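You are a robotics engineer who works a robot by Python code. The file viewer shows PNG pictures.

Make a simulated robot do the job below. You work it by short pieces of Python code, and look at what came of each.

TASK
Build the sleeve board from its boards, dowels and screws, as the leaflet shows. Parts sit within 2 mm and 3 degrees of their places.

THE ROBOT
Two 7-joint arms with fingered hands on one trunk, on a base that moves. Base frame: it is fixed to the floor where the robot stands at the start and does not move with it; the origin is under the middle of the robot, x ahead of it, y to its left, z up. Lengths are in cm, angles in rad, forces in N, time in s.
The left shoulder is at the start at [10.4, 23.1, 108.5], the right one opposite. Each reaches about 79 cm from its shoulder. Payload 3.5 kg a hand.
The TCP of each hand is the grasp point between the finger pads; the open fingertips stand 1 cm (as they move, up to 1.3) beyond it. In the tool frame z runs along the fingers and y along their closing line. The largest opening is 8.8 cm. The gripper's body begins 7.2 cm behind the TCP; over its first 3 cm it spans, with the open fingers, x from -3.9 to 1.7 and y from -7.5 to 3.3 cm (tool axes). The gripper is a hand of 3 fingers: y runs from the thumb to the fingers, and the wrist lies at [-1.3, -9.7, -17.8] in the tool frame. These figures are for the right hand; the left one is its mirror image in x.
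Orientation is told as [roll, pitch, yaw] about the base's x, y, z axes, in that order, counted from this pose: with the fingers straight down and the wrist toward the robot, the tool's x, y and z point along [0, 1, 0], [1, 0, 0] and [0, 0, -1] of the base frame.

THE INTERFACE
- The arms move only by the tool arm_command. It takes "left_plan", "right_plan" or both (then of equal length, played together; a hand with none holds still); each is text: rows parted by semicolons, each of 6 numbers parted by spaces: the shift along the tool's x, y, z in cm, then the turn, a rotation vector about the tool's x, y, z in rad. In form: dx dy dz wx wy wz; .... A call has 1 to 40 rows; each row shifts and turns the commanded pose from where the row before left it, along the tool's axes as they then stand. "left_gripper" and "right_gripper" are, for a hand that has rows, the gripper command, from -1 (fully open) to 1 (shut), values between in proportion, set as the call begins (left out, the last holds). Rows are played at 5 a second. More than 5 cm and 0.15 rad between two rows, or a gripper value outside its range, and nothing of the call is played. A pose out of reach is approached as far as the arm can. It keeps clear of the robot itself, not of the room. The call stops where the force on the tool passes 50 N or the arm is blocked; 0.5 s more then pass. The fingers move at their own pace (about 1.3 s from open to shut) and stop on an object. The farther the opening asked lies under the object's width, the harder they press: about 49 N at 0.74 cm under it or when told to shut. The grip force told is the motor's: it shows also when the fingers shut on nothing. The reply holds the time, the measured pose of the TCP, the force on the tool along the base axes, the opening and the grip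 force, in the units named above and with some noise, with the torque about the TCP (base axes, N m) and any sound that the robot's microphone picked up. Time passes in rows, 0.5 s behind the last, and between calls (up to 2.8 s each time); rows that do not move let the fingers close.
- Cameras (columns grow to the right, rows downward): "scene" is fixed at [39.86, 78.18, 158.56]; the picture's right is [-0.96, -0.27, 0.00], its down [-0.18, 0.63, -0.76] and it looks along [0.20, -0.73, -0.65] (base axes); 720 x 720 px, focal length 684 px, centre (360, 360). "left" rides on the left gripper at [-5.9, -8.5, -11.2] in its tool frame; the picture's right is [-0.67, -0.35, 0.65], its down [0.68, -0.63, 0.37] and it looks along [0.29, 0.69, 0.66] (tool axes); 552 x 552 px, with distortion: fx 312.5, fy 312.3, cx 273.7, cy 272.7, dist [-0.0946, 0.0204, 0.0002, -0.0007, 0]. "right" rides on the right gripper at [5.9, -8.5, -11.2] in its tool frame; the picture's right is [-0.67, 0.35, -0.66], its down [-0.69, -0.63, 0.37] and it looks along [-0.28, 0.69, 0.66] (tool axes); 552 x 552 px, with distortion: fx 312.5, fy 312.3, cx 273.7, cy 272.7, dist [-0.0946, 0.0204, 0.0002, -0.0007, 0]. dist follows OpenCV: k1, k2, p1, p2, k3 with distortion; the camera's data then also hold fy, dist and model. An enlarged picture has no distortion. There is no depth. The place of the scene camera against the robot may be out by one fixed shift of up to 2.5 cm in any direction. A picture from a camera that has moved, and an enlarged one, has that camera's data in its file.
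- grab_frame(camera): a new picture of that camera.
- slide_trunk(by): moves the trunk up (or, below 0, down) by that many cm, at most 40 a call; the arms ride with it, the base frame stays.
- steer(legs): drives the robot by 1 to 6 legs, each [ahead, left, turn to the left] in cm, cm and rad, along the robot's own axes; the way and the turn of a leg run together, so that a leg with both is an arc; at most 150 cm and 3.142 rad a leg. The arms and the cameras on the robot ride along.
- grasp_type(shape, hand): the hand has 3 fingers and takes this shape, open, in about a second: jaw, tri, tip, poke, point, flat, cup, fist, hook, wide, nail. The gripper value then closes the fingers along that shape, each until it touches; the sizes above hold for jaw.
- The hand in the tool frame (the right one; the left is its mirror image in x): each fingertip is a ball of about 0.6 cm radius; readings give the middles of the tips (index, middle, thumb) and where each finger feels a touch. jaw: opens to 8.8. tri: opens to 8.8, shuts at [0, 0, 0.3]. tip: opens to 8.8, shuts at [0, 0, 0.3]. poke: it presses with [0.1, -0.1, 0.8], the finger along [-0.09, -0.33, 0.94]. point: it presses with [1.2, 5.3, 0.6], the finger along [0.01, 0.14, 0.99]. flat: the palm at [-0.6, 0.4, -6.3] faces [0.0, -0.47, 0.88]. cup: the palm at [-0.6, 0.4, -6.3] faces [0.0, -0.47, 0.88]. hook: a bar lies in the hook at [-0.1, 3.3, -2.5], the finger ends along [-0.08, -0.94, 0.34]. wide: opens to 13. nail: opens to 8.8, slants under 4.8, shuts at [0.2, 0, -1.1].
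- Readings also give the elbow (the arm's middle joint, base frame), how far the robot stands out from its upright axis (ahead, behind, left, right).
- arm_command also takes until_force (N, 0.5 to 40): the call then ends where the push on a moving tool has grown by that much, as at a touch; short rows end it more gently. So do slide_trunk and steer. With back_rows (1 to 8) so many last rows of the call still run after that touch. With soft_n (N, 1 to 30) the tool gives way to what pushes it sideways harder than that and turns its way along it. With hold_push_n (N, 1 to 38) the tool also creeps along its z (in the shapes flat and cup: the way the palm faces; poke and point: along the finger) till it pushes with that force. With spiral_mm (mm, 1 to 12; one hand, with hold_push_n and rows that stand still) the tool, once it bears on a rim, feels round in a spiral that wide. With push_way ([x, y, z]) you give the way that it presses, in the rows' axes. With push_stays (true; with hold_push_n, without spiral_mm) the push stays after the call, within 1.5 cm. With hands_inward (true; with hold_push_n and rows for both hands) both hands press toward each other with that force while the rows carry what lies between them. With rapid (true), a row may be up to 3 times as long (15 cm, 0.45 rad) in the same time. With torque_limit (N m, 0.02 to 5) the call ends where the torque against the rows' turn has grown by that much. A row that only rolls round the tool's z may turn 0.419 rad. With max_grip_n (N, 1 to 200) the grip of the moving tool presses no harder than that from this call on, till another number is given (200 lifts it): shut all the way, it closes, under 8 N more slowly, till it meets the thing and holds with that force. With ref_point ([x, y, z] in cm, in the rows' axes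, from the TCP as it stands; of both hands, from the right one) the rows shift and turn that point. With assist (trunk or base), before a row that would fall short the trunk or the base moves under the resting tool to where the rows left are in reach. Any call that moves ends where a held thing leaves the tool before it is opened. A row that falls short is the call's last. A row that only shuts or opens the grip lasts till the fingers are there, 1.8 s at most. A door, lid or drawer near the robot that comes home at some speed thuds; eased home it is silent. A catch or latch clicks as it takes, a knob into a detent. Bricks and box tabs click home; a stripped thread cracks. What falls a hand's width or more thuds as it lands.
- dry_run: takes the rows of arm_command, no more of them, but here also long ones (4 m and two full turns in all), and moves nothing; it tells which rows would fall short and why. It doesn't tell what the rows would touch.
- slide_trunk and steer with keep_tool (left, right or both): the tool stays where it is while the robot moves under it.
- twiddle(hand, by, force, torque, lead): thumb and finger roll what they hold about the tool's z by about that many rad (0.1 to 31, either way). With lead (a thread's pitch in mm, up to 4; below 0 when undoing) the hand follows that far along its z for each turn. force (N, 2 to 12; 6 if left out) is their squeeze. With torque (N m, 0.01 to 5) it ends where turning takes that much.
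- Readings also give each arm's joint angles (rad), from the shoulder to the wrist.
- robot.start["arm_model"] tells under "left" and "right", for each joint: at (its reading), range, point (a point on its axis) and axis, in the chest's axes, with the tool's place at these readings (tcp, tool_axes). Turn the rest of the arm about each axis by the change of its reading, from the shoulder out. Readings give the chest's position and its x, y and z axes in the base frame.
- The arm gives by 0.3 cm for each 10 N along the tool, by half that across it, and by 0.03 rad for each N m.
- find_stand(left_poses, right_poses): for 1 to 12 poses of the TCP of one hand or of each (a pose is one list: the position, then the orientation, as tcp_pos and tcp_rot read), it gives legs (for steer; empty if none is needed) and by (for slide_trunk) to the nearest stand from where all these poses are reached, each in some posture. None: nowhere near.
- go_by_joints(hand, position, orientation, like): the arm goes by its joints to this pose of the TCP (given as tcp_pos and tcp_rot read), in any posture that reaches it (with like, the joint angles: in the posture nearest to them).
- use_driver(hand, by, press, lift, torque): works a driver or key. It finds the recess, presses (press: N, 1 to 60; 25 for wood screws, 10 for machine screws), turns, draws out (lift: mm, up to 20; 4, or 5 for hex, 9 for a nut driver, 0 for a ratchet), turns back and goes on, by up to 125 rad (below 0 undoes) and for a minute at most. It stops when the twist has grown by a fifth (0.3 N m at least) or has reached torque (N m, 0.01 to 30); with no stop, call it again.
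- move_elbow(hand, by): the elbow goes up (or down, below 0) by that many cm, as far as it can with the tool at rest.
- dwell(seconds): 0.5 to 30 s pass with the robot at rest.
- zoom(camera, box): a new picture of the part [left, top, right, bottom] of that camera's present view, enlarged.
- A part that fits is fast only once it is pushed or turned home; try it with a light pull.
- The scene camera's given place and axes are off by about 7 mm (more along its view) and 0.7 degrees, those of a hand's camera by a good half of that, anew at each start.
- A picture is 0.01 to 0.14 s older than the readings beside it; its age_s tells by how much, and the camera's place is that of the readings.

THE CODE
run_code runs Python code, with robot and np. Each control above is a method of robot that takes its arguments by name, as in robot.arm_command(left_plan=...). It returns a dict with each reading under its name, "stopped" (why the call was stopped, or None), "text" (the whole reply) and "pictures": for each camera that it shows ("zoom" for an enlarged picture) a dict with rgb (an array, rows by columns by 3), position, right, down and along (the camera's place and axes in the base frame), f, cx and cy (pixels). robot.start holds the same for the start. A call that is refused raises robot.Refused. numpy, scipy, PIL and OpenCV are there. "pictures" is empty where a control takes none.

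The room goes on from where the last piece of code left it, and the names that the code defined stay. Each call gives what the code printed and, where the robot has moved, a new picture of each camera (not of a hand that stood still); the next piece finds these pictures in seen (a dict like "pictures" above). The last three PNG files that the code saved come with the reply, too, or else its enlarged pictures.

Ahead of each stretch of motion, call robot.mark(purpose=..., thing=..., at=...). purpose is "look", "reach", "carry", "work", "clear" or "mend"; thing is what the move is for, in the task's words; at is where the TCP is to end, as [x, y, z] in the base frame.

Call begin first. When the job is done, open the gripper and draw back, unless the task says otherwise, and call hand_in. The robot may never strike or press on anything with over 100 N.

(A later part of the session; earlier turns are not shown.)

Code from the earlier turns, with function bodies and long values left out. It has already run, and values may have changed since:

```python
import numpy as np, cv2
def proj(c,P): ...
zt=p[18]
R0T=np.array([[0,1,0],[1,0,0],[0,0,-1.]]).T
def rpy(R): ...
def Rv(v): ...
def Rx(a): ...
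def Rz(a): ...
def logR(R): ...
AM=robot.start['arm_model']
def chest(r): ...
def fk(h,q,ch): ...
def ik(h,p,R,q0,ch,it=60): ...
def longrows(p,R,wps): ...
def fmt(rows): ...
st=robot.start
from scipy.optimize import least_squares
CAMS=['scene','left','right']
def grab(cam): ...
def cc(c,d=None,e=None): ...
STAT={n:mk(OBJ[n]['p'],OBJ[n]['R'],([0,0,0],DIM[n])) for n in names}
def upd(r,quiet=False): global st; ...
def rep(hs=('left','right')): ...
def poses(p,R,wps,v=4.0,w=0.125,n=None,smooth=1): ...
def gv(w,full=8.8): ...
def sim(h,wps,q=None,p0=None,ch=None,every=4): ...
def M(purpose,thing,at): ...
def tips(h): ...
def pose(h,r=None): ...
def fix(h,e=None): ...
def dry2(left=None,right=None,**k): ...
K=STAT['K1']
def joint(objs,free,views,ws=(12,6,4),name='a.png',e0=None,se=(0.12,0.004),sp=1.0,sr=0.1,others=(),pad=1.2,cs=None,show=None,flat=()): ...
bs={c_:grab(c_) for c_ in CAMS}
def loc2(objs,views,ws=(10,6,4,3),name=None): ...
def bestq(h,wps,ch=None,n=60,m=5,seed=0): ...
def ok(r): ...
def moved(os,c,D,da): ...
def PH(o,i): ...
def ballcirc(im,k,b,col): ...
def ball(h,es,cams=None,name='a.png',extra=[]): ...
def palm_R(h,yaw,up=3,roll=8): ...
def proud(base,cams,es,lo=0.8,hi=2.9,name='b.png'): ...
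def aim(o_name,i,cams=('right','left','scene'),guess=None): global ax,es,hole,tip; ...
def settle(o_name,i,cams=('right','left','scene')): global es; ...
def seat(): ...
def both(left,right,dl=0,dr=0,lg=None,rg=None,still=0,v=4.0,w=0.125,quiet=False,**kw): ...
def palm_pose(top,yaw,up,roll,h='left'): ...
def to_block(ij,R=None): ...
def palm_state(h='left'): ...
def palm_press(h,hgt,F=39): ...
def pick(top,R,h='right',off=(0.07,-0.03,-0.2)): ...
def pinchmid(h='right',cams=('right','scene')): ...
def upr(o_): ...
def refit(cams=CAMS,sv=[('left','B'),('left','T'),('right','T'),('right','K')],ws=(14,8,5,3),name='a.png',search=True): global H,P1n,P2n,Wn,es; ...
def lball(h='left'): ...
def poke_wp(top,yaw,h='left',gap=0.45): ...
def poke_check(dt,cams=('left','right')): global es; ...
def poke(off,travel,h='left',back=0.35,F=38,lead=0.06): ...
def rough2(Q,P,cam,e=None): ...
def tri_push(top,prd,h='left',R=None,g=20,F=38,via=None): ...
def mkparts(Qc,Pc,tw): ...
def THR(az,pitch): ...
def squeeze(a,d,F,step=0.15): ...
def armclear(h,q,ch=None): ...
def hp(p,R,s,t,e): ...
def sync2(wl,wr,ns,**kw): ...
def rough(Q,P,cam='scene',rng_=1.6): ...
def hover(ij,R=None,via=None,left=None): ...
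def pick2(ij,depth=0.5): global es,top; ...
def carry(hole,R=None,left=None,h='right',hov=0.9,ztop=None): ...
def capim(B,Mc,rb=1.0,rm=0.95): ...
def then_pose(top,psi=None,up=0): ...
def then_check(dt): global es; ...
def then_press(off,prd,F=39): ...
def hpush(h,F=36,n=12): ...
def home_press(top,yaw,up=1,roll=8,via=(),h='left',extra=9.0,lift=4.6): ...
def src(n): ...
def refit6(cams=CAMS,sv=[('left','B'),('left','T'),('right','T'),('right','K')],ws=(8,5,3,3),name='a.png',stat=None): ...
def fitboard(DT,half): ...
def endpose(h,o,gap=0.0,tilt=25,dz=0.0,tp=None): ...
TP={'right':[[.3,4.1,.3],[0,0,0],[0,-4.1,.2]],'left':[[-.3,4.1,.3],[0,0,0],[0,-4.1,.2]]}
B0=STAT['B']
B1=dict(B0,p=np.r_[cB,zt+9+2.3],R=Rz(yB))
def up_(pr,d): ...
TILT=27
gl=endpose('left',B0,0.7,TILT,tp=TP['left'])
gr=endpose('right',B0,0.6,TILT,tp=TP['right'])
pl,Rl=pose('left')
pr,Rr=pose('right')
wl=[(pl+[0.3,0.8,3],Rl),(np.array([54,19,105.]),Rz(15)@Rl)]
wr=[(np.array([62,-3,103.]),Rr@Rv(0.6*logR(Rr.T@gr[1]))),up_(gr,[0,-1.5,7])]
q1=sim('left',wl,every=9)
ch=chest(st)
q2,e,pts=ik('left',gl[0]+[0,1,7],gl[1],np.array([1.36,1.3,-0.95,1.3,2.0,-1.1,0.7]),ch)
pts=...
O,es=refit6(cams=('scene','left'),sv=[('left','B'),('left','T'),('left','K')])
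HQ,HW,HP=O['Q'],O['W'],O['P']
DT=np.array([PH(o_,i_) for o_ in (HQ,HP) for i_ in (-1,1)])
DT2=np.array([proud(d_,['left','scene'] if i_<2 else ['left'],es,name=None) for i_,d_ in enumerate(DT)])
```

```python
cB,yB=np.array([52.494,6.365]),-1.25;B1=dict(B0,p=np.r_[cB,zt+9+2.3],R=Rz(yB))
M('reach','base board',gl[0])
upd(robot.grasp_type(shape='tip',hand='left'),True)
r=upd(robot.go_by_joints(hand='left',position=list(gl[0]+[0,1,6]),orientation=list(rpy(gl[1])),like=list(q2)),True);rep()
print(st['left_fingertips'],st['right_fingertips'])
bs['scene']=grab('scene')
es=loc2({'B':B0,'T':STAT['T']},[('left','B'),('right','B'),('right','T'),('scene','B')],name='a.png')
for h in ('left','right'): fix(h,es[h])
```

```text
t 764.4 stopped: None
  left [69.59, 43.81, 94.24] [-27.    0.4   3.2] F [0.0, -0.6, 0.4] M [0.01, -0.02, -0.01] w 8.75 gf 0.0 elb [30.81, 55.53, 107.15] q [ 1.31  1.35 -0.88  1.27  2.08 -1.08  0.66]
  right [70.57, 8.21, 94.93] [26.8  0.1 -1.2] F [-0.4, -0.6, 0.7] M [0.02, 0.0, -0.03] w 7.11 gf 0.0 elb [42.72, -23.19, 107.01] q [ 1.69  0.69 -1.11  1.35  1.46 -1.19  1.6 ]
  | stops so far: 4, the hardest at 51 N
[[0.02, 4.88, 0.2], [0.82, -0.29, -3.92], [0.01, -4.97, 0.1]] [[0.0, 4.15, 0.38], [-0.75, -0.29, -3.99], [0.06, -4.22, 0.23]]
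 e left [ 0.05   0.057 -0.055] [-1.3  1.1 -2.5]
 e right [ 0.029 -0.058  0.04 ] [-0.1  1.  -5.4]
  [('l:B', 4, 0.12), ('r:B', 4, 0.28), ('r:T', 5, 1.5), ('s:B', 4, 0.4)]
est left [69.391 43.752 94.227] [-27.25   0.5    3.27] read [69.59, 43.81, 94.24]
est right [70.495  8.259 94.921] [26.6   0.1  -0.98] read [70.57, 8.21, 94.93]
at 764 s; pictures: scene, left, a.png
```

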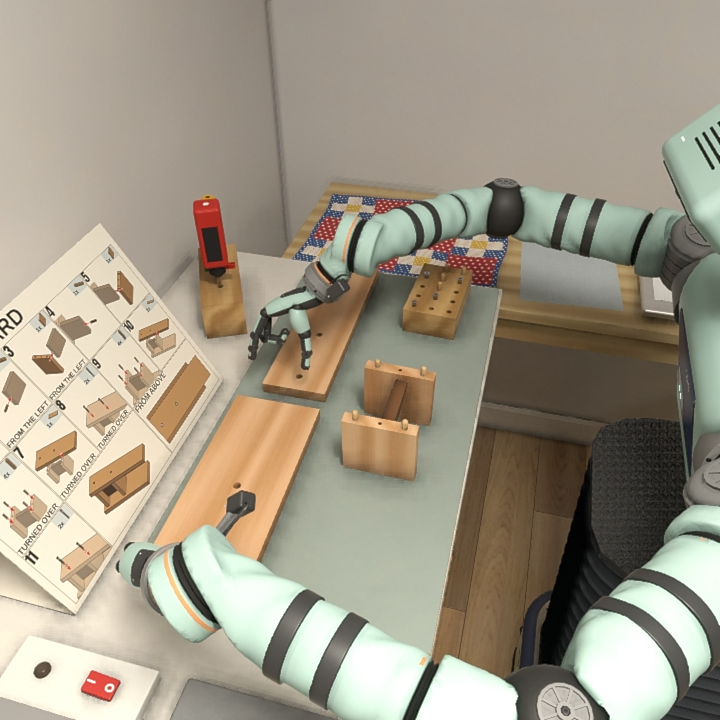

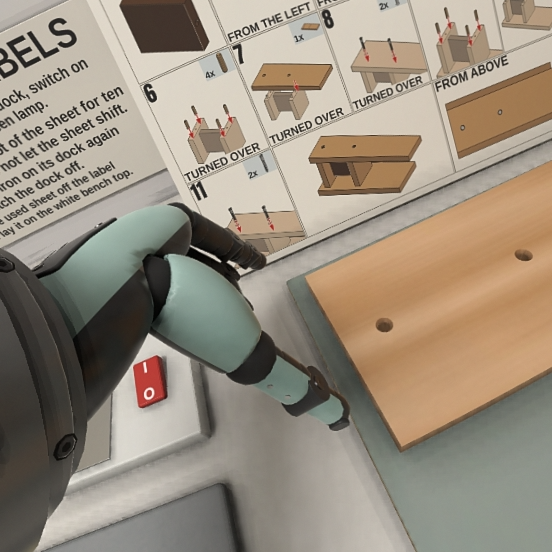

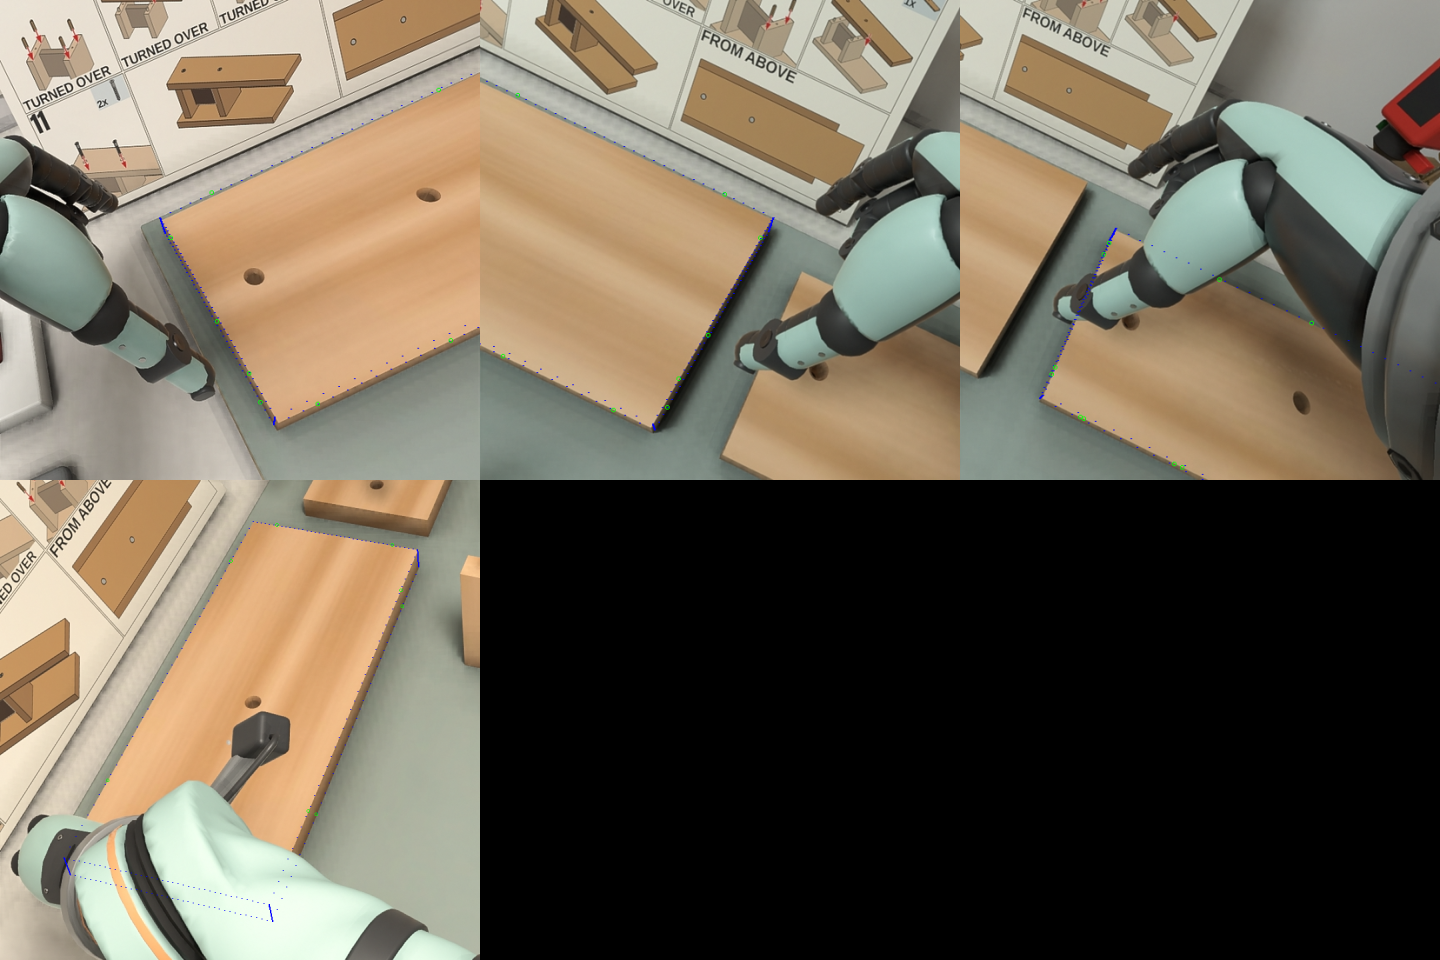

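```python
O,es_=joint({'Q':HQ,'W':HW,'P':HP},['Q','W','P'],[('scene',n_) for n_ in 'QWP'],ws=(5,3,3),name=None,sp=0.04,sr=0.01)
print(fitboard(np.array([PH(O[n_],i_) for n_ in 'QP' for i_ in (-1,1)]),15))
TP={'right':[[0,4.15,.35],[0,0,0],[0.05,-4.22,.23]],'left':[[0.0,4.15,.33],[0,0,0],[0.0,-4.22,.22]]}
gl=endpose('left',B0,0.3,TILT,-0.03,tp=TP['left']);gr=endpose('right',B0,0.3,TILT,-0.03,tp=TP['right'])
M('reach','base board',gr[0])
both([up_(gl,[0,0.4,1.5])+(2.0,),gl+(0.7,)],[up_(gr,[0,-0.4,1.5])+(2.0,),gr+(0.7,)],lg=gv(7),still=1)
for h in ('left','right'): print(h,((tips(h)-B0['p'])@B0['R']).round(2).tolist())
```

```text
Q [52.73  18.456 91.65 ] d [-0.004  0.001 -0.034] drot [ 0.25  0.04 -0.13] sd [0.007 0.025 0.028] [0.12 0.08 0.14]
W [52.615 13.114 91.761] d [ 0.064 -0.002  0.012] drot [-0.   -0.98 -0.04] sd [0.012 0.032 0.03 ] [0.55 0.17 0.19]
P [52.551  7.621 91.707] d [-0.011 -0.008 -0.029] drot [-0.09 -0.02 -0.03] sd [0.007 0.027 0.026] [0.14 0.09 0.15]
  [('s:Q', 9, 0.3), ('s:W', 5, 0.5), ('s:P', 9, 0.32)]
resid [[0.013, -0.014], [0.013, 0.03], [-0.013, -0.029], [-0.013, 0.012]]
(array([52.483,  6.35 ]), np.float64(-1.3472188312450455))
rows 7
t 766.6 stopped: None
  left [69.81, 42.14, 88.31] [-27.1  -0.7   1.4] F [0.4, -0.9, -0.4] M [0.0, 0.03, 0.03] w 7.22 gf 0.1 elb [30.79, 55.43, 104.16] q [ 1.2   1.29 -0.88  1.29  2.   -0.93  0.58]
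  right [70.15, 9.96, 88.5] [27.3 -0.6  1. ] F [0.2, 0.1, 0.5] M [0.02, 0.03, 0.02] w 7.11 gf 0.0 elb [42.39, -22.47, 103.34] q [ 1.58  0.63 -1.14  1.34  1.3  -1.07  1.58]
  | left joints allow a turn about the tool's z of: [0.873, -1.745]
  | right joints allow a turn about the tool's z of: [1.222, -1.396]
  | stops so far: 4, the hardest at 51 N
left [[4.32, 15.9, -0.12], [-0.11, 18.52, 3.44], [-3.96, 15.85, -0.07]]
right [[4.1, -16.02, 0.13], [-0.38, -18.68, 3.63], [-4.27, -16.01, 0.21]]
at 767 s; pictures: scene, right, left, 2628_zoom.png, 2629_zoom.png, 2630_zoom.png
```

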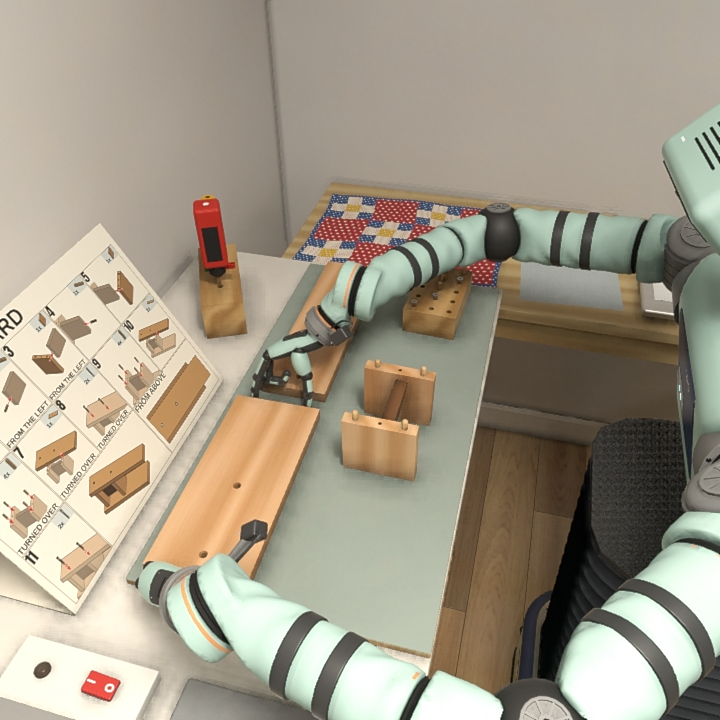

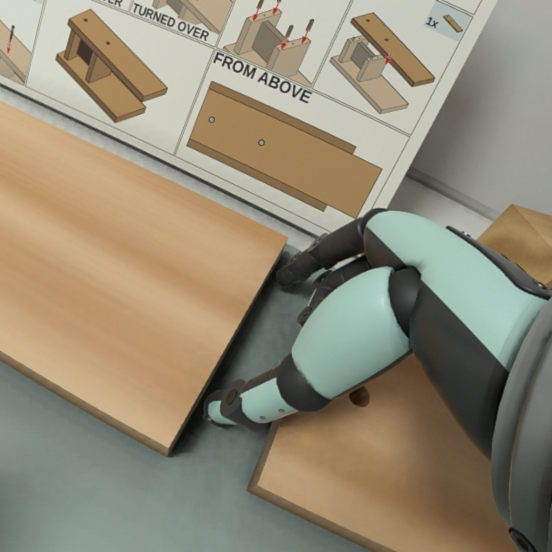

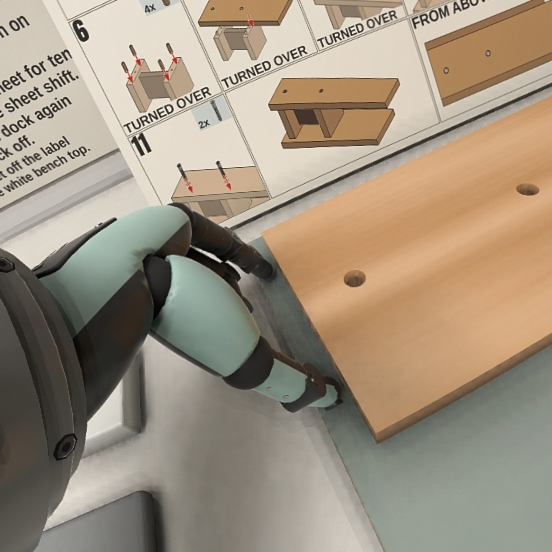

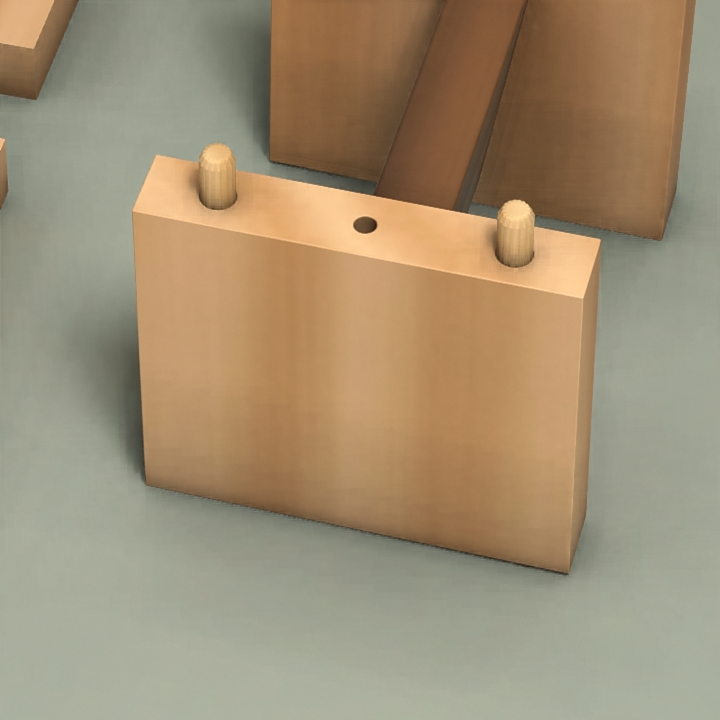

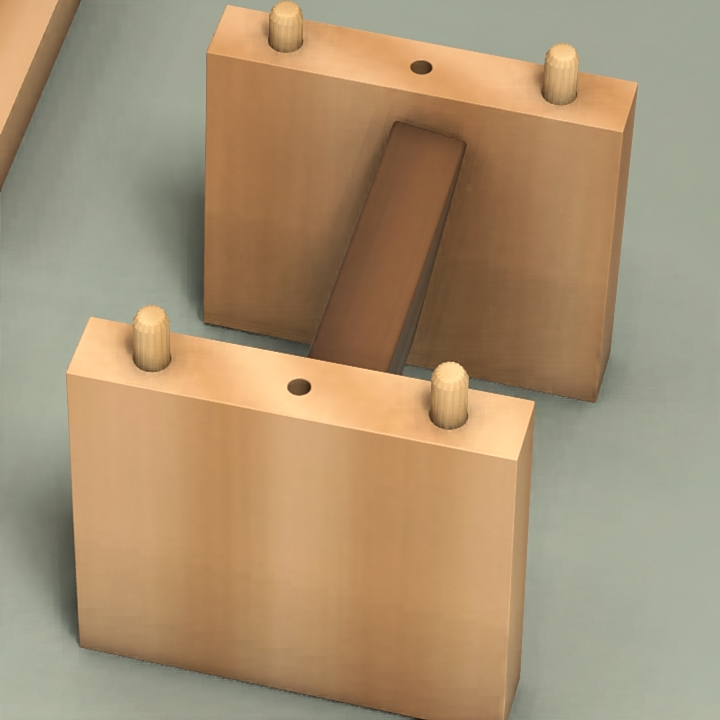

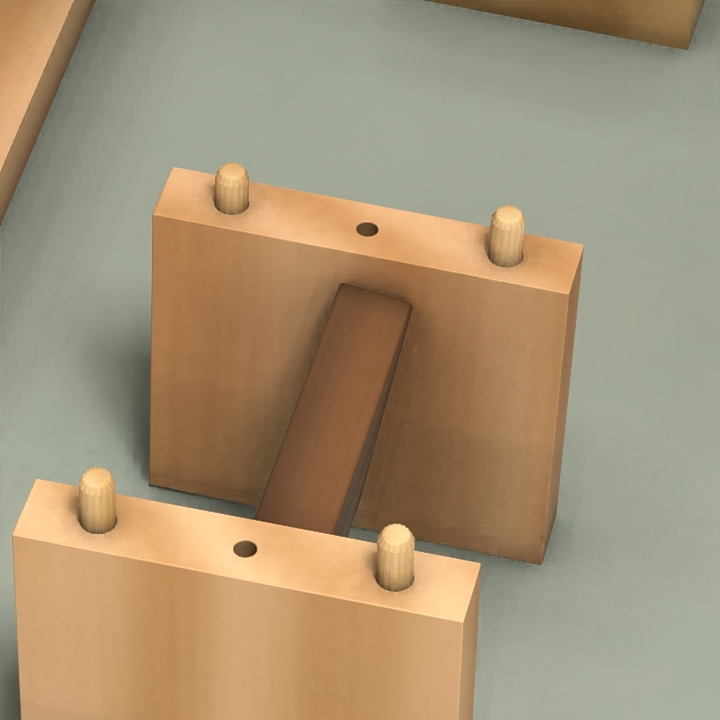

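```python
M('work','base board',gr[0])
Rr=pose('right')[1]
rr=[np.r_[Rr.T@np.array([0,0,-0.17]),0,0,0]]+[np.zeros(6)]*7
r=ok(upd(robot.arm_command(left_plan=fmt([np.zeros(6)]*8),right_plan=fmt(rr),hands_inward=True,hold_push_n=11),True));print(r['text'])
for h in ('left','right'): print(h,((tips(h)-B0['p'])@B0['R']).round(2).tolist())
```

```text
clock: 768.7
left_tcp_pos: [69.88, 41.54, 88.46]
left_tcp_rot: [-0.465, -0.01, 0.028]
left_contact_force: [2.6, 9.9, 2.2]
left_mean force: [-0.13, 9.12, 2.8]
left_ft_torque: [0.12, 0.11, 0.06]
left_grip_width: 6.35
left_gripper_force: 1.1
left_shape: tip
left_fingertips: [[0.28, 3.48, 0.4], [0.7, -0.25, -4.44], [0.44, -3.21, 0.38]]
left_touch: [[-0.01, 3.76, 0.76], -, [0.44, -3.51, 0.9]]
left_joint angles: [1.216, 1.288, -0.892, 1.307, 1.97, -0.934, 0.621]
left_elbow: [30.76, 55.22, 104.32]
right_tcp_pos: [70.26, 10.54, 88.25]
right_tcp_rot: [0.469, -0.01, 0.01]
right_contact_force: [0.3, -12.9, 0.3]
right_mean force: [-0.28, -8.42, 0.35]
right_ft_torque: [-0.09, -0.02, -0.02]
right_grip_width: 7.01
right_gripper_force: 0.2
right_shape: tip
right_fingertips: [[0.08, 4.15, 0.35], [-0.75, -0.29, -3.99], [-0.12, -4.19, 0.24]]
right_touch: [[0.2, 4.34, 0.85], -, [0.18, -4.62, 0.58]]
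right_joint angles: [1.587, 0.602, -1.143, 1.314, 1.292, -1.077, 1.59]
right_elbow: [42.76, -21.62, 103.29]
left joints allow a turn about the tool's z of: [1.047, -1.745]
right joints allow a turn about the tool's z of: [1.222, -1.396]
trunk travel left (down, up): [-14.8, 30.6]
robot x, y, heading: [2.49, 7.55, 0.0]
stands out: [72.7, 25.6, 54.3, 35.8]
chest position: [7.46, 7.82, 106.56]
chest axes: [[0.9684, -0.002, -0.2494], [0.0019, 1.0, -0.0006], [0.2494, 0.0001, 0.9684]]
stops so far: 4, the hardest at 51 N
left [[3.78, 15.5, -0.06], [-0.01, 18.01, 4.04], [-2.91, 15.59, -0.18]]
right [[4.23, -15.42, -0.06], [-0.27, -18.08, 3.4], [-4.11, -15.57, -0.13]]
at 769 s; pictures: scene, right, left
```

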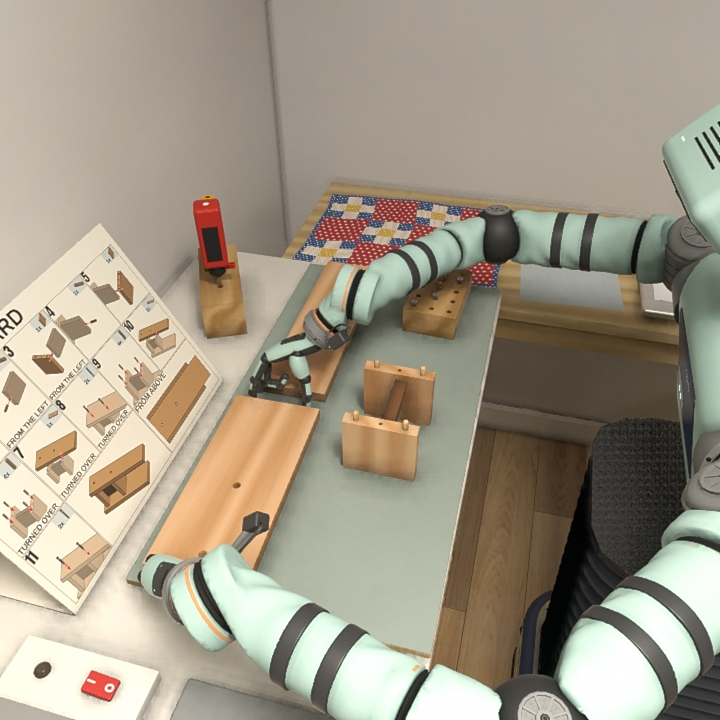

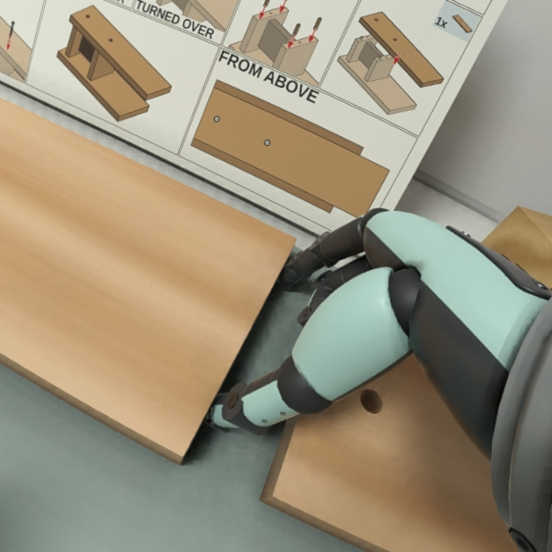

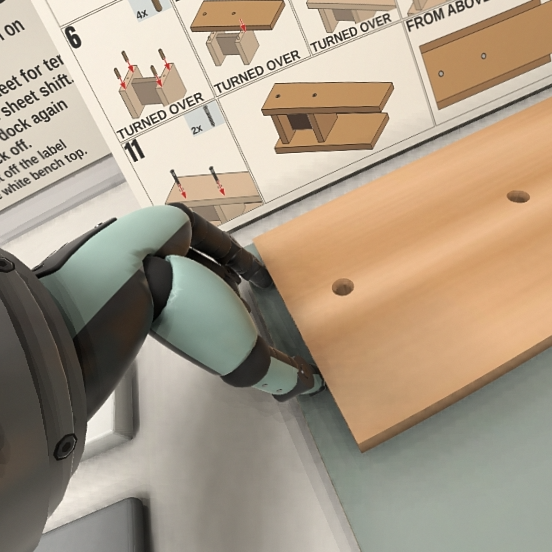

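```python
def duo(o,wps,F=11,v=2.0,w=0.08,still=0,smooth=1,inward=True,**kw):
    """carry object o through waypoints (p,R[,v]) with both hands rigidly"""
    PS=poses(o['p'],o['R'],wps,v=v,w=w,smooth=smooth);PS=PS+[PS[-1]]*still;A={}
    for h in ('left','right'):
        p,R=pose(h);pl,Rl=o['R'].T@(p-o['p']),o['R'].T@R
        A[h+'_plan']=fmt(longrows(p,R,[(P+Q@pl,Q@Rl) for P,Q in PS]))
    t=robot.dry_run(**A)['text']
    if not t.startswith('every'): print(t);raise RuntimeError('short')
    if inward: kw=dict(kw,hands_inward=True,hold_push_n=F)
    r=ok(upd(robot.arm_command(**A,**kw),True));print('rows',len(PS),'t',st['clock'],r['stopped'])
    for h in ('left','right'): print(' ',h,st[h+'_tcp_pos'],'F',st[h+'_contact_force'],r.get(h+'_mean force'),'w',st[h+'_grip_width'],st[h+'_fingertips'][0],st[h+'_fingertips'][2],r.get(h+'_touch'))
    print([l for l in r['text'].split('\n') if 'heard' in l or 'left the' in l]);return dict(o,p=PS[-1][0],R=PS[-1][1])
def fitB(o,sv=[('right','T')],stat=None,name='a.png',ws=(14,8,5,3),cams=CAMS,**kw):
    stat=stat or {'T':STAT['T'],'Q':HQ,'P':HP,'K':K}
    O,es=joint({'B':o,**{n_:stat[n_] for n_ in stat}},['B'],[(c_,'B') for c_ in cams]+sv,ws=ws,se=(0.09,0.002),name=name,**kw)
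    print('B',O['B']['p'],np.degrees(logR(O['B']['R'])).round(2));return O['B'],es
M('carry','base board',pose('right')[0]+[0,0,2])
Bh=duo(B0,[(B0['p']+[0,0,2.0],B0['R'])],F=12,v=0.7,still=3)
Bh,es=fitB(Bh)
```

```text
rows 8 t 771.1 None
  left [69.76, 41.41, 90.2] F [-1.2, 7.1, -0.9] [0.03, 11.81, -2.27] w 6.21 [0.18, 3.15, 0.42] [0.29, -3.18, 0.37] [[0.06, 3.49, 0.92], None, [0.09, -3.56, 1.0]]
  right [70.14, 10.68, 90.36] F [0.5, -8.2, 1.0] [-0.27, -11.62, -0.77] w 6.08 [-0.29, 3.19, 0.38] [0.05, -3.03, 0.28] [[0.02, 3.53, 0.92], None, [-0.1, -3.21, 0.99]]
[]
B [69.142 26.697 90.405] d [-0.74   0.555  0.333] drot [ 0.75 -1.02  0.14] sd [0.027 0.07  0.066] [0.23 0.34 0.1 ]
 e left [-0.001 -0.159 -0.039] [ 1.3  0.1 -1.6]
 e right [ 0.009 -0.089  0.018] [0.2 0.2 0.1]
  [('s:B', 3, 0.59), ('l:B', 4, 0.24), ('r:B', 3, 0.49), ('r:T', 4, 0.08)]
B [69.142 26.697 90.405] [ 0.74 -1.03  1.26]
at 771 s; pictures: scene, right, left, a.png
```

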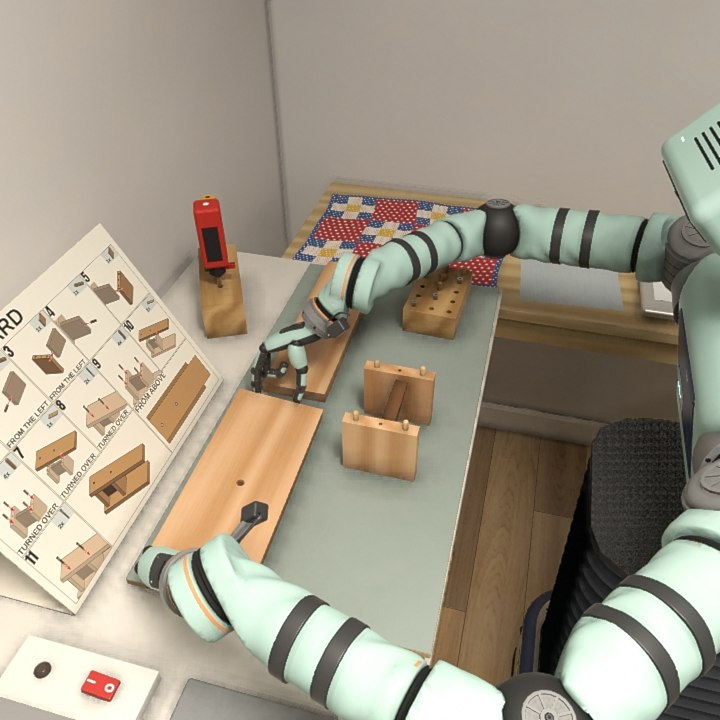

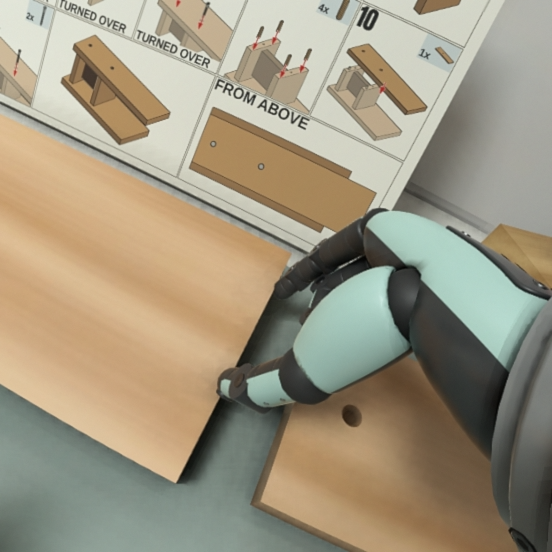

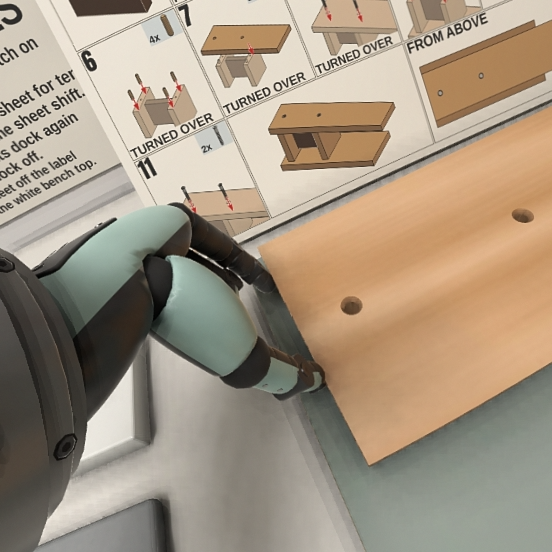

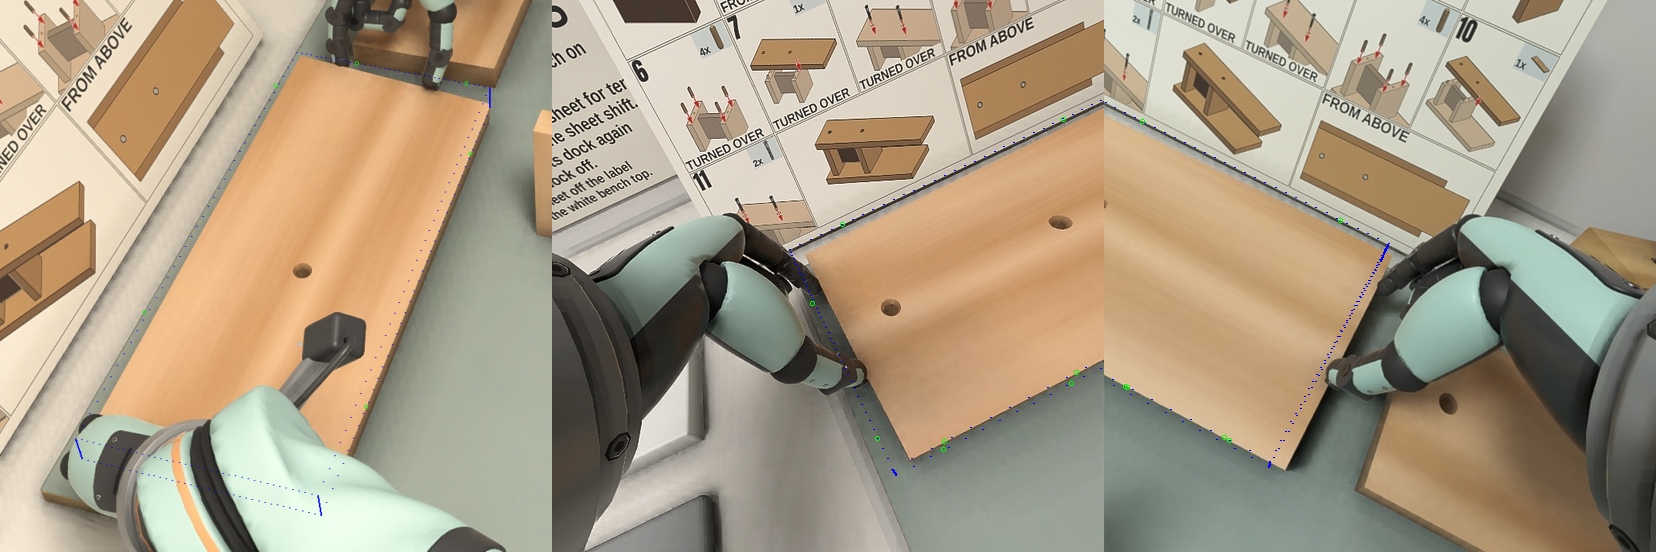

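```python
cs={c_:grab(c_) for c_ in CAMS}
# corner picks (top face): right cam near/far corner at -y end, left cam near/far corner at +y end, scene both -y corners
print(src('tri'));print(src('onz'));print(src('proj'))
def pnp(o,obs,es={}):
    def f(x):
        R=Rv(x[3:])@o['R'];return np.concatenate([proj(cc(cs[c_],None,es.get(c_)),(o['p']+x[:3]+R@np.array(l_))[None])[0]-np.array(u_) for c_,l_,u_ in obs])
    s=least_squares(f,np.zeros(6));print(s.fun.round(1));return dict(o,p=o['p']+s.x[:3],R=Rv(s.x[3:])@o['R'])
Bh=pnp(B0,[('right',(-6.5,-15,.9),(178,483)),('right',(6.5,-15,.9),(291,254)),('left',(-6.5,15,.9),(370,465)),('left',(6.5,15,.9),(258,250)),('scene',(-6.5,-15,.9),(323,405)),('scene',(6.5,-15,.9),(239,390)),('left',(0,12.1,.9),(351,305)),('left',(0,1.3,.9),(522,215)),('scene',(0,1.3,.9),(240.5,483))])
print(Bh['p'],np.degrees(logR(Bh['R'])))
Bh,es=fitB(Bh,ws=(5,3,3))
for h in ('left','right'): print(h,((tips(h)-Bh['p'])@Bh['R']).round(2).tolist())
```

```text
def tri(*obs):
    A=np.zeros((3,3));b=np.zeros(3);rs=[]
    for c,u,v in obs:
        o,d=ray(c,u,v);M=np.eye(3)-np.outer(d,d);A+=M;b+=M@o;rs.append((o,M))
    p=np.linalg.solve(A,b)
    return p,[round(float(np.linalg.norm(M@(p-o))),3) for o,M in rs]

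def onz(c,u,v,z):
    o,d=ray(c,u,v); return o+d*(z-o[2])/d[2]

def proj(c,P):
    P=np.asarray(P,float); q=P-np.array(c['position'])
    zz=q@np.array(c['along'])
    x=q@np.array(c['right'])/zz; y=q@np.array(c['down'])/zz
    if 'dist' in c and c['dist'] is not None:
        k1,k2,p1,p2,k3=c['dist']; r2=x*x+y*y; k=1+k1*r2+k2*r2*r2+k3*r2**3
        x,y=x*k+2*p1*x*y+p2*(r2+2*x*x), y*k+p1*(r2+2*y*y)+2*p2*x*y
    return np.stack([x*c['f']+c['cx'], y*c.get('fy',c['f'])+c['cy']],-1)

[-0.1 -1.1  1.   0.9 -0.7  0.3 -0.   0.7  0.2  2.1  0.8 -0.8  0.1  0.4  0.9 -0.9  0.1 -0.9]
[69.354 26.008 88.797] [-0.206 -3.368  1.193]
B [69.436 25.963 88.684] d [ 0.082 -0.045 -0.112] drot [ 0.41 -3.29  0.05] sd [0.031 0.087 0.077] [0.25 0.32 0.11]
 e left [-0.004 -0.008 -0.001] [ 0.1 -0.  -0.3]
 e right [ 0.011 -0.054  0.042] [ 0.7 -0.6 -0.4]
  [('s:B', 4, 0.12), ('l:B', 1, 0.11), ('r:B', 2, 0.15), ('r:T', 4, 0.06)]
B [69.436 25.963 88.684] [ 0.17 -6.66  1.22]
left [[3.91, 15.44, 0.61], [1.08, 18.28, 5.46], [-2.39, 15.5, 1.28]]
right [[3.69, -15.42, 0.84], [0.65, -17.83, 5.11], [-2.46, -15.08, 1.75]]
at 771 s; pictures: a.png
```

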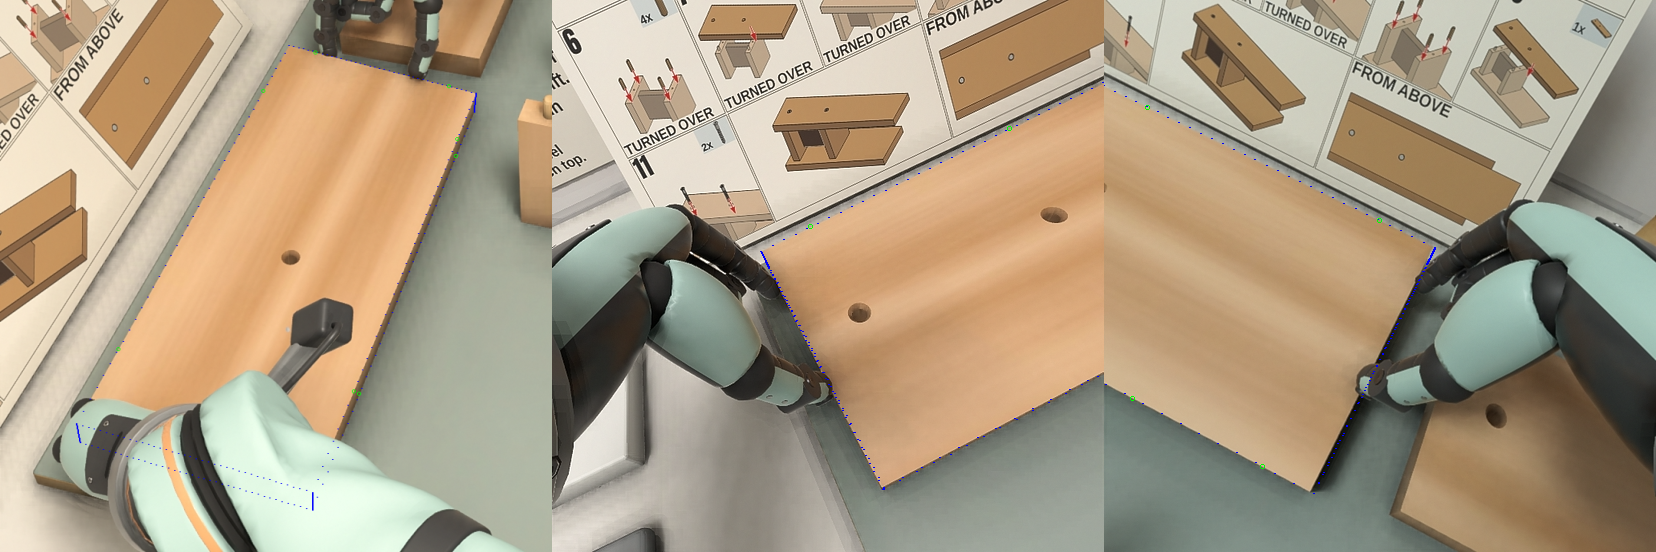

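```python
TO={'left':np.array([[0.02,4.88,0.2],[0,0,0],[0.01,-4.97,0.1]]),'right':np.array([[-0.02,4.88,0.2],[0,0,0],[-0.01,-4.97,0.1]])}
def cornerpose(h,o,gy=0.0,gx=0.0,tilt=20,dz=0.0,xt=-0.3,tp=None,side=1):
    """thumb on the end face at x=xt, index on the far side"""
    s=1 if h=='left' else -1;hw,hl=o['boxes'][0][1][:2];tp=TO[h] if tp is None else np.array(tp);a,b=tp[0],tp[2];L=np.linalg.norm(a-b);d=(a-b)/L
    dx=hw+0.58+gx-xt;th=np.degrees(np.arccos(dx/L))
    ax=np.cross(d,[0,1.,0]);Q=Rv(ax/max(np.linalg.norm(ax),1e-9)*np.arccos(d[1]));R=o['R']@Rz(-s*th)@Rx(-s*tilt)@R0T@Q
    return o['p']+o['R']@np.array([xt,s*(hl+0.58+gy),dz])-R@b,R
Bf=dict(B0,p=np.array([69.55,25.96,88.072]),R=Rz(1.2))
for tilt in (15,22):
  W_={}
  for h in ('left','right'):
    g0=cornerpose(h,Bf,0.4,0.4,tilt);g1=cornerpose(h,B1,0,0,tilt)
    W_[h]=[up_(g0,[0,0,3]),g0,up_(g0,[0,0,11.5]),up_(g1,[0,0,1]),g1]
    print(h,tilt,np.degrees(rpy(g0[1])).round(0));q=sim(h,W_[h],every=5)
  print(dry2(W_['left'],W_['right']).split('\nleft fing')[0])
```

```text
left 15 [-15.  -1. -37.]
0 [70.1 41.2 90.7] q [ 1.27  1.25 -0.86  1.23  2.06 -1.05  0.49] elb [ 32.  55. 105.] wr [ 61.  51. 106.] err 0.000
5 [72.9 39.  90.8] q [ 1.52  0.89 -0.81  0.57  2.29 -1.56 -0.18] elb [ 40.  46. 105.] wr [ 68.  50. 108.] err 0.000
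10 [69.9 35.3 99.7] q [ 1.58  1.04 -0.82  0.93  2.33 -1.63  0.14] elb [ 38.  49. 109.] wr [ 66.  46. 116.] err 0.000
15 [58.  20.7 99.6] q [ 1.52  1.17 -0.87  1.74  2.13 -1.35  0.65] elb [ 36.  52. 109.] wr [ 55.  32. 116.] err 0.000
16 [56.2 18.6 98.6] q [ 1.51  1.16 -0.89  1.83  2.07 -1.31  0.72] elb [ 36.  52. 108.] wr [ 53.  30. 115.] err 0.000
right 15 [15. -1. 39.]
0 [70.5 11.3 90.8] q [ 1.63  0.59 -1.12  1.24  1.42 -1.08  1.37] elb [ 43. -20. 104.] wr [ 62.   1. 106.] err 0.000
5 [73.5 13.1 91. ] q [ 1.79  0.22 -0.91  0.37  1.92 -1.23  0.14] elb [ 43.  -8. 107.] wr [ 69.   2. 108.] err 0.000
10 [70.4  9.8 99.7] q [ 2.01  0.19 -0.73  0.06  1.97 -1.51  0.09] elb [ 42.  -6. 114.] wr [ 70.  -0. 117.] err 0.091
15 [57.5 -4.  99.6] q [ 1.97  0.41 -0.    0.06  1.56 -2.06  0.14] elb [ 43. -14. 116.] wr [ 71. -14. 119.] err 0.488
16 [55.7 -6.  98.6] q [ 1.94  0.45  0.02  0.06  1.59 -2.12  0.12] elb [ 43. -16. 115.] wr [ 71. -17. 118.] err 0.544
every row is in reach
left 22 [-22.  -1. -36.]
0 [70.1 41.2 90.7] q [ 1.27  1.24 -0.86  1.21  2.09 -1.07  0.47] elb [ 33.  55. 105.] wr [ 61.  51. 106.] err 0.000
5 [72.9 39.  88.9] q [ 1.55  0.82 -0.85  0.35  2.45 -1.65 -0.24] elb [ 42.  40. 107.] wr [ 69.  51. 105.] err 0.027
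10 [68.1 33.1 99.7] q [ 1.75  1.15 -1.3   1.    2.7  -1.43  0.04] elb [ 37.  50. 112.] wr [ 65.  45. 116.] err 0.000
15 [56.2 18.6 98.6] q [ 1.84  1.27 -1.39  1.78  2.34 -0.97  0.44] elb [ 34.  52. 115.] wr [ 54.  31. 115.] err 0.000
right 22 [22. -1. 39.]
0 [70.6 11.3 90.8] q [ 1.62  0.59 -1.11  1.23  1.44 -1.06  1.34] elb [ 43. -20. 104.] wr [ 62.   1. 106.] err 0.000
5 [73.5 13.1 89.1] q [ 1.75  0.21 -0.88  0.32  2.02 -1.23  0.07] elb [ 42.  -6. 107.] wr [ 70.   1. 105.] err 0.028
10 [68.5  7.7 99.7] q [ 1.74  0.63 -0.96  1.02  2.1  -1.36  0.53] elb [ 43. -21. 109.] wr [ 66.  -5. 116.] err 0.000
15 [55.7 -6.  98.6] q [ 1.42  1.25 -0.84  1.81  2.2  -1.27  0.64] elb [ 33. -38. 108.] wr [ 53. -18. 115.] err 0.000
left hand would fall short: row 7, 8 (row 7: the arm is stretched; short by 0.3 cm and 0.035 rad; another posture of the arm reaches the last pose; with assist the robot looks for a place from which the rows are in reach)
right hand would fall short: row 9 (row 9: the arm is stretched; short by 2.4 cm and 0.0 rad; another posture of the arm reaches the last pose; with assist the robot looks for a place from which the rows are in reach)
at 771 s; pictures: scene
```

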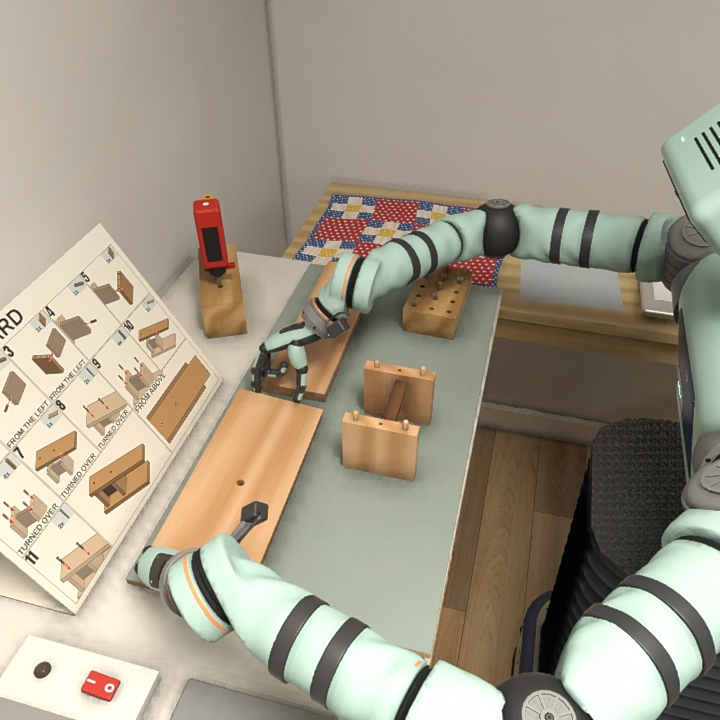

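```python
ch=chest(st);ch7=(ch[0]+np.array([7,0,0]),)+tuple(ch[1:]);TILT=20;W_={}
for h,s in (('left',1),('right',-1)):
    p,R=pose(h);g0=cornerpose(h,Bf,0.5,0.5,TILT);g1=cornerpose(h,B1,0,0,TILT)
    W_[h]=[(p+[0,0,-1.15],R,0.5),(p+[0,s*0.9,-1.15],R,0.5),(p+[0,s*1.6,1.5],R,1.5),up_(g0,[-7,0,4.5])]
    q=sim(h,W_[h],every=20);print('after the drive');q=sim(h,[g0,up_(g0,[0,0,11.5]),up_(g1,[0,0,1]),g1],q=q,ch=ch7,every=5)
M('mend','base board',W_['right'][-1][0])
both(W_['left'],W_['right'])
```

```text
0 [69.6 41.6 90.2] q [ 1.24  1.3  -0.89  1.32  1.97 -0.96  0.65] elb [ 31.  56. 105.] wr [ 59.  50. 105.] err 0.000
12 [66.  39.2 92.7] q [ 1.31  1.19 -0.78  1.13  2.39 -1.47  0.07] elb [ 34.  54. 105.] wr [ 62.  51. 109.] err 0.000
after the drive
0 [73.  39.2 88.8] q [ 1.24  1.16 -0.77  1.13  2.35 -1.4   0.  ] elb [ 41.  54. 103.] wr [ 69.  51. 105.] err 0.000
5 [68.1 33.2 99.7] q [ 1.39  1.32 -0.78  1.48  2.4  -1.45  0.35] elb [ 39.  55. 108.] wr [ 65.  45. 116.] err 0.000
10 [56.2 18.6 98.6] q [ 1.45  1.31 -0.85  2.09  2.09 -1.21  0.84] elb [ 39.  55. 109.] wr [ 54.  31. 115.] err 0.000
0 [70.  10.8 90.2] q [ 1.61  0.61 -1.13  1.32  1.33 -1.11  1.59] elb [ 43. -21. 104.] wr [ 60.   2. 105.] err 0.000
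11 [66.5 12.9 92.7] q [ 1.64  0.55 -1.01  1.14  1.85 -1.2   0.65] elb [ 43. -19. 105.] wr [ 63.   1. 109.] err 0.000
after the drive
0 [73.5 12.9 88.8] q [ 1.58  0.53 -1.02  1.14  1.8  -1.13  0.61] elb [ 50. -19. 103.] wr [ 70.   1. 105.] err 0.000
5 [68.4  7.5 99.7] q [ 1.67  0.82 -0.96  1.5   1.97 -1.31  0.84] elb [ 49. -26. 108.] wr [ 65.  -4. 116.] err 0.000
10 [55.7 -6.  98.6] q [ 1.35  1.41 -0.77  2.12  2.13 -1.2   0.79] elb [ 37. -41. 109.] wr [ 53. -18. 115.] err 0.000
rows 14
t 772.4 stopped: stopped in row 5 (right hand): the held thing left the tool; the commanded pose is now the measured one
  left [69.75, 41.42, 89.7] [-27.1  -0.7   1.4] F [-1.2, 1.1, 3.3] M [-0.03, -0.01, -0.03] w 6.53 gf 2.6 elb [30.99, 55.23, 104.75] q [ 1.23  1.3  -0.88  1.31  1.99 -0.96  0.63]
  right [70.18, 10.93, 89.73] [27.3 -0.6  0.9] F [0.6, -0.4, 2.4] M [-0.01, 0.02, -0.04] w 7.28 gf 0.1 elb [42.76, -21.42, 103.72] q [ 1.61  0.6  -1.13  1.31  1.32 -1.1   1.58]
  | left_touch: [[0.16, 3.86, 0.86], -, [-0.03, -4.04, 0.85]]
  | right_touch: [[-0.19, 4.25, 0.81], -, [0.07, -4.31, 0.75]]
  | left joints allow a turn about the tool's z of: [1.047, -1.745]
  | right joints allow a turn about the tool's z of: [1.222, -1.396]
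  | stops so far: 4, the hardest at 51 N
  | stopped in row 5 (right hand): the held thing left the tool; the commanded pose is now the measured one
at 772 s; pictures: scene, right, left
```

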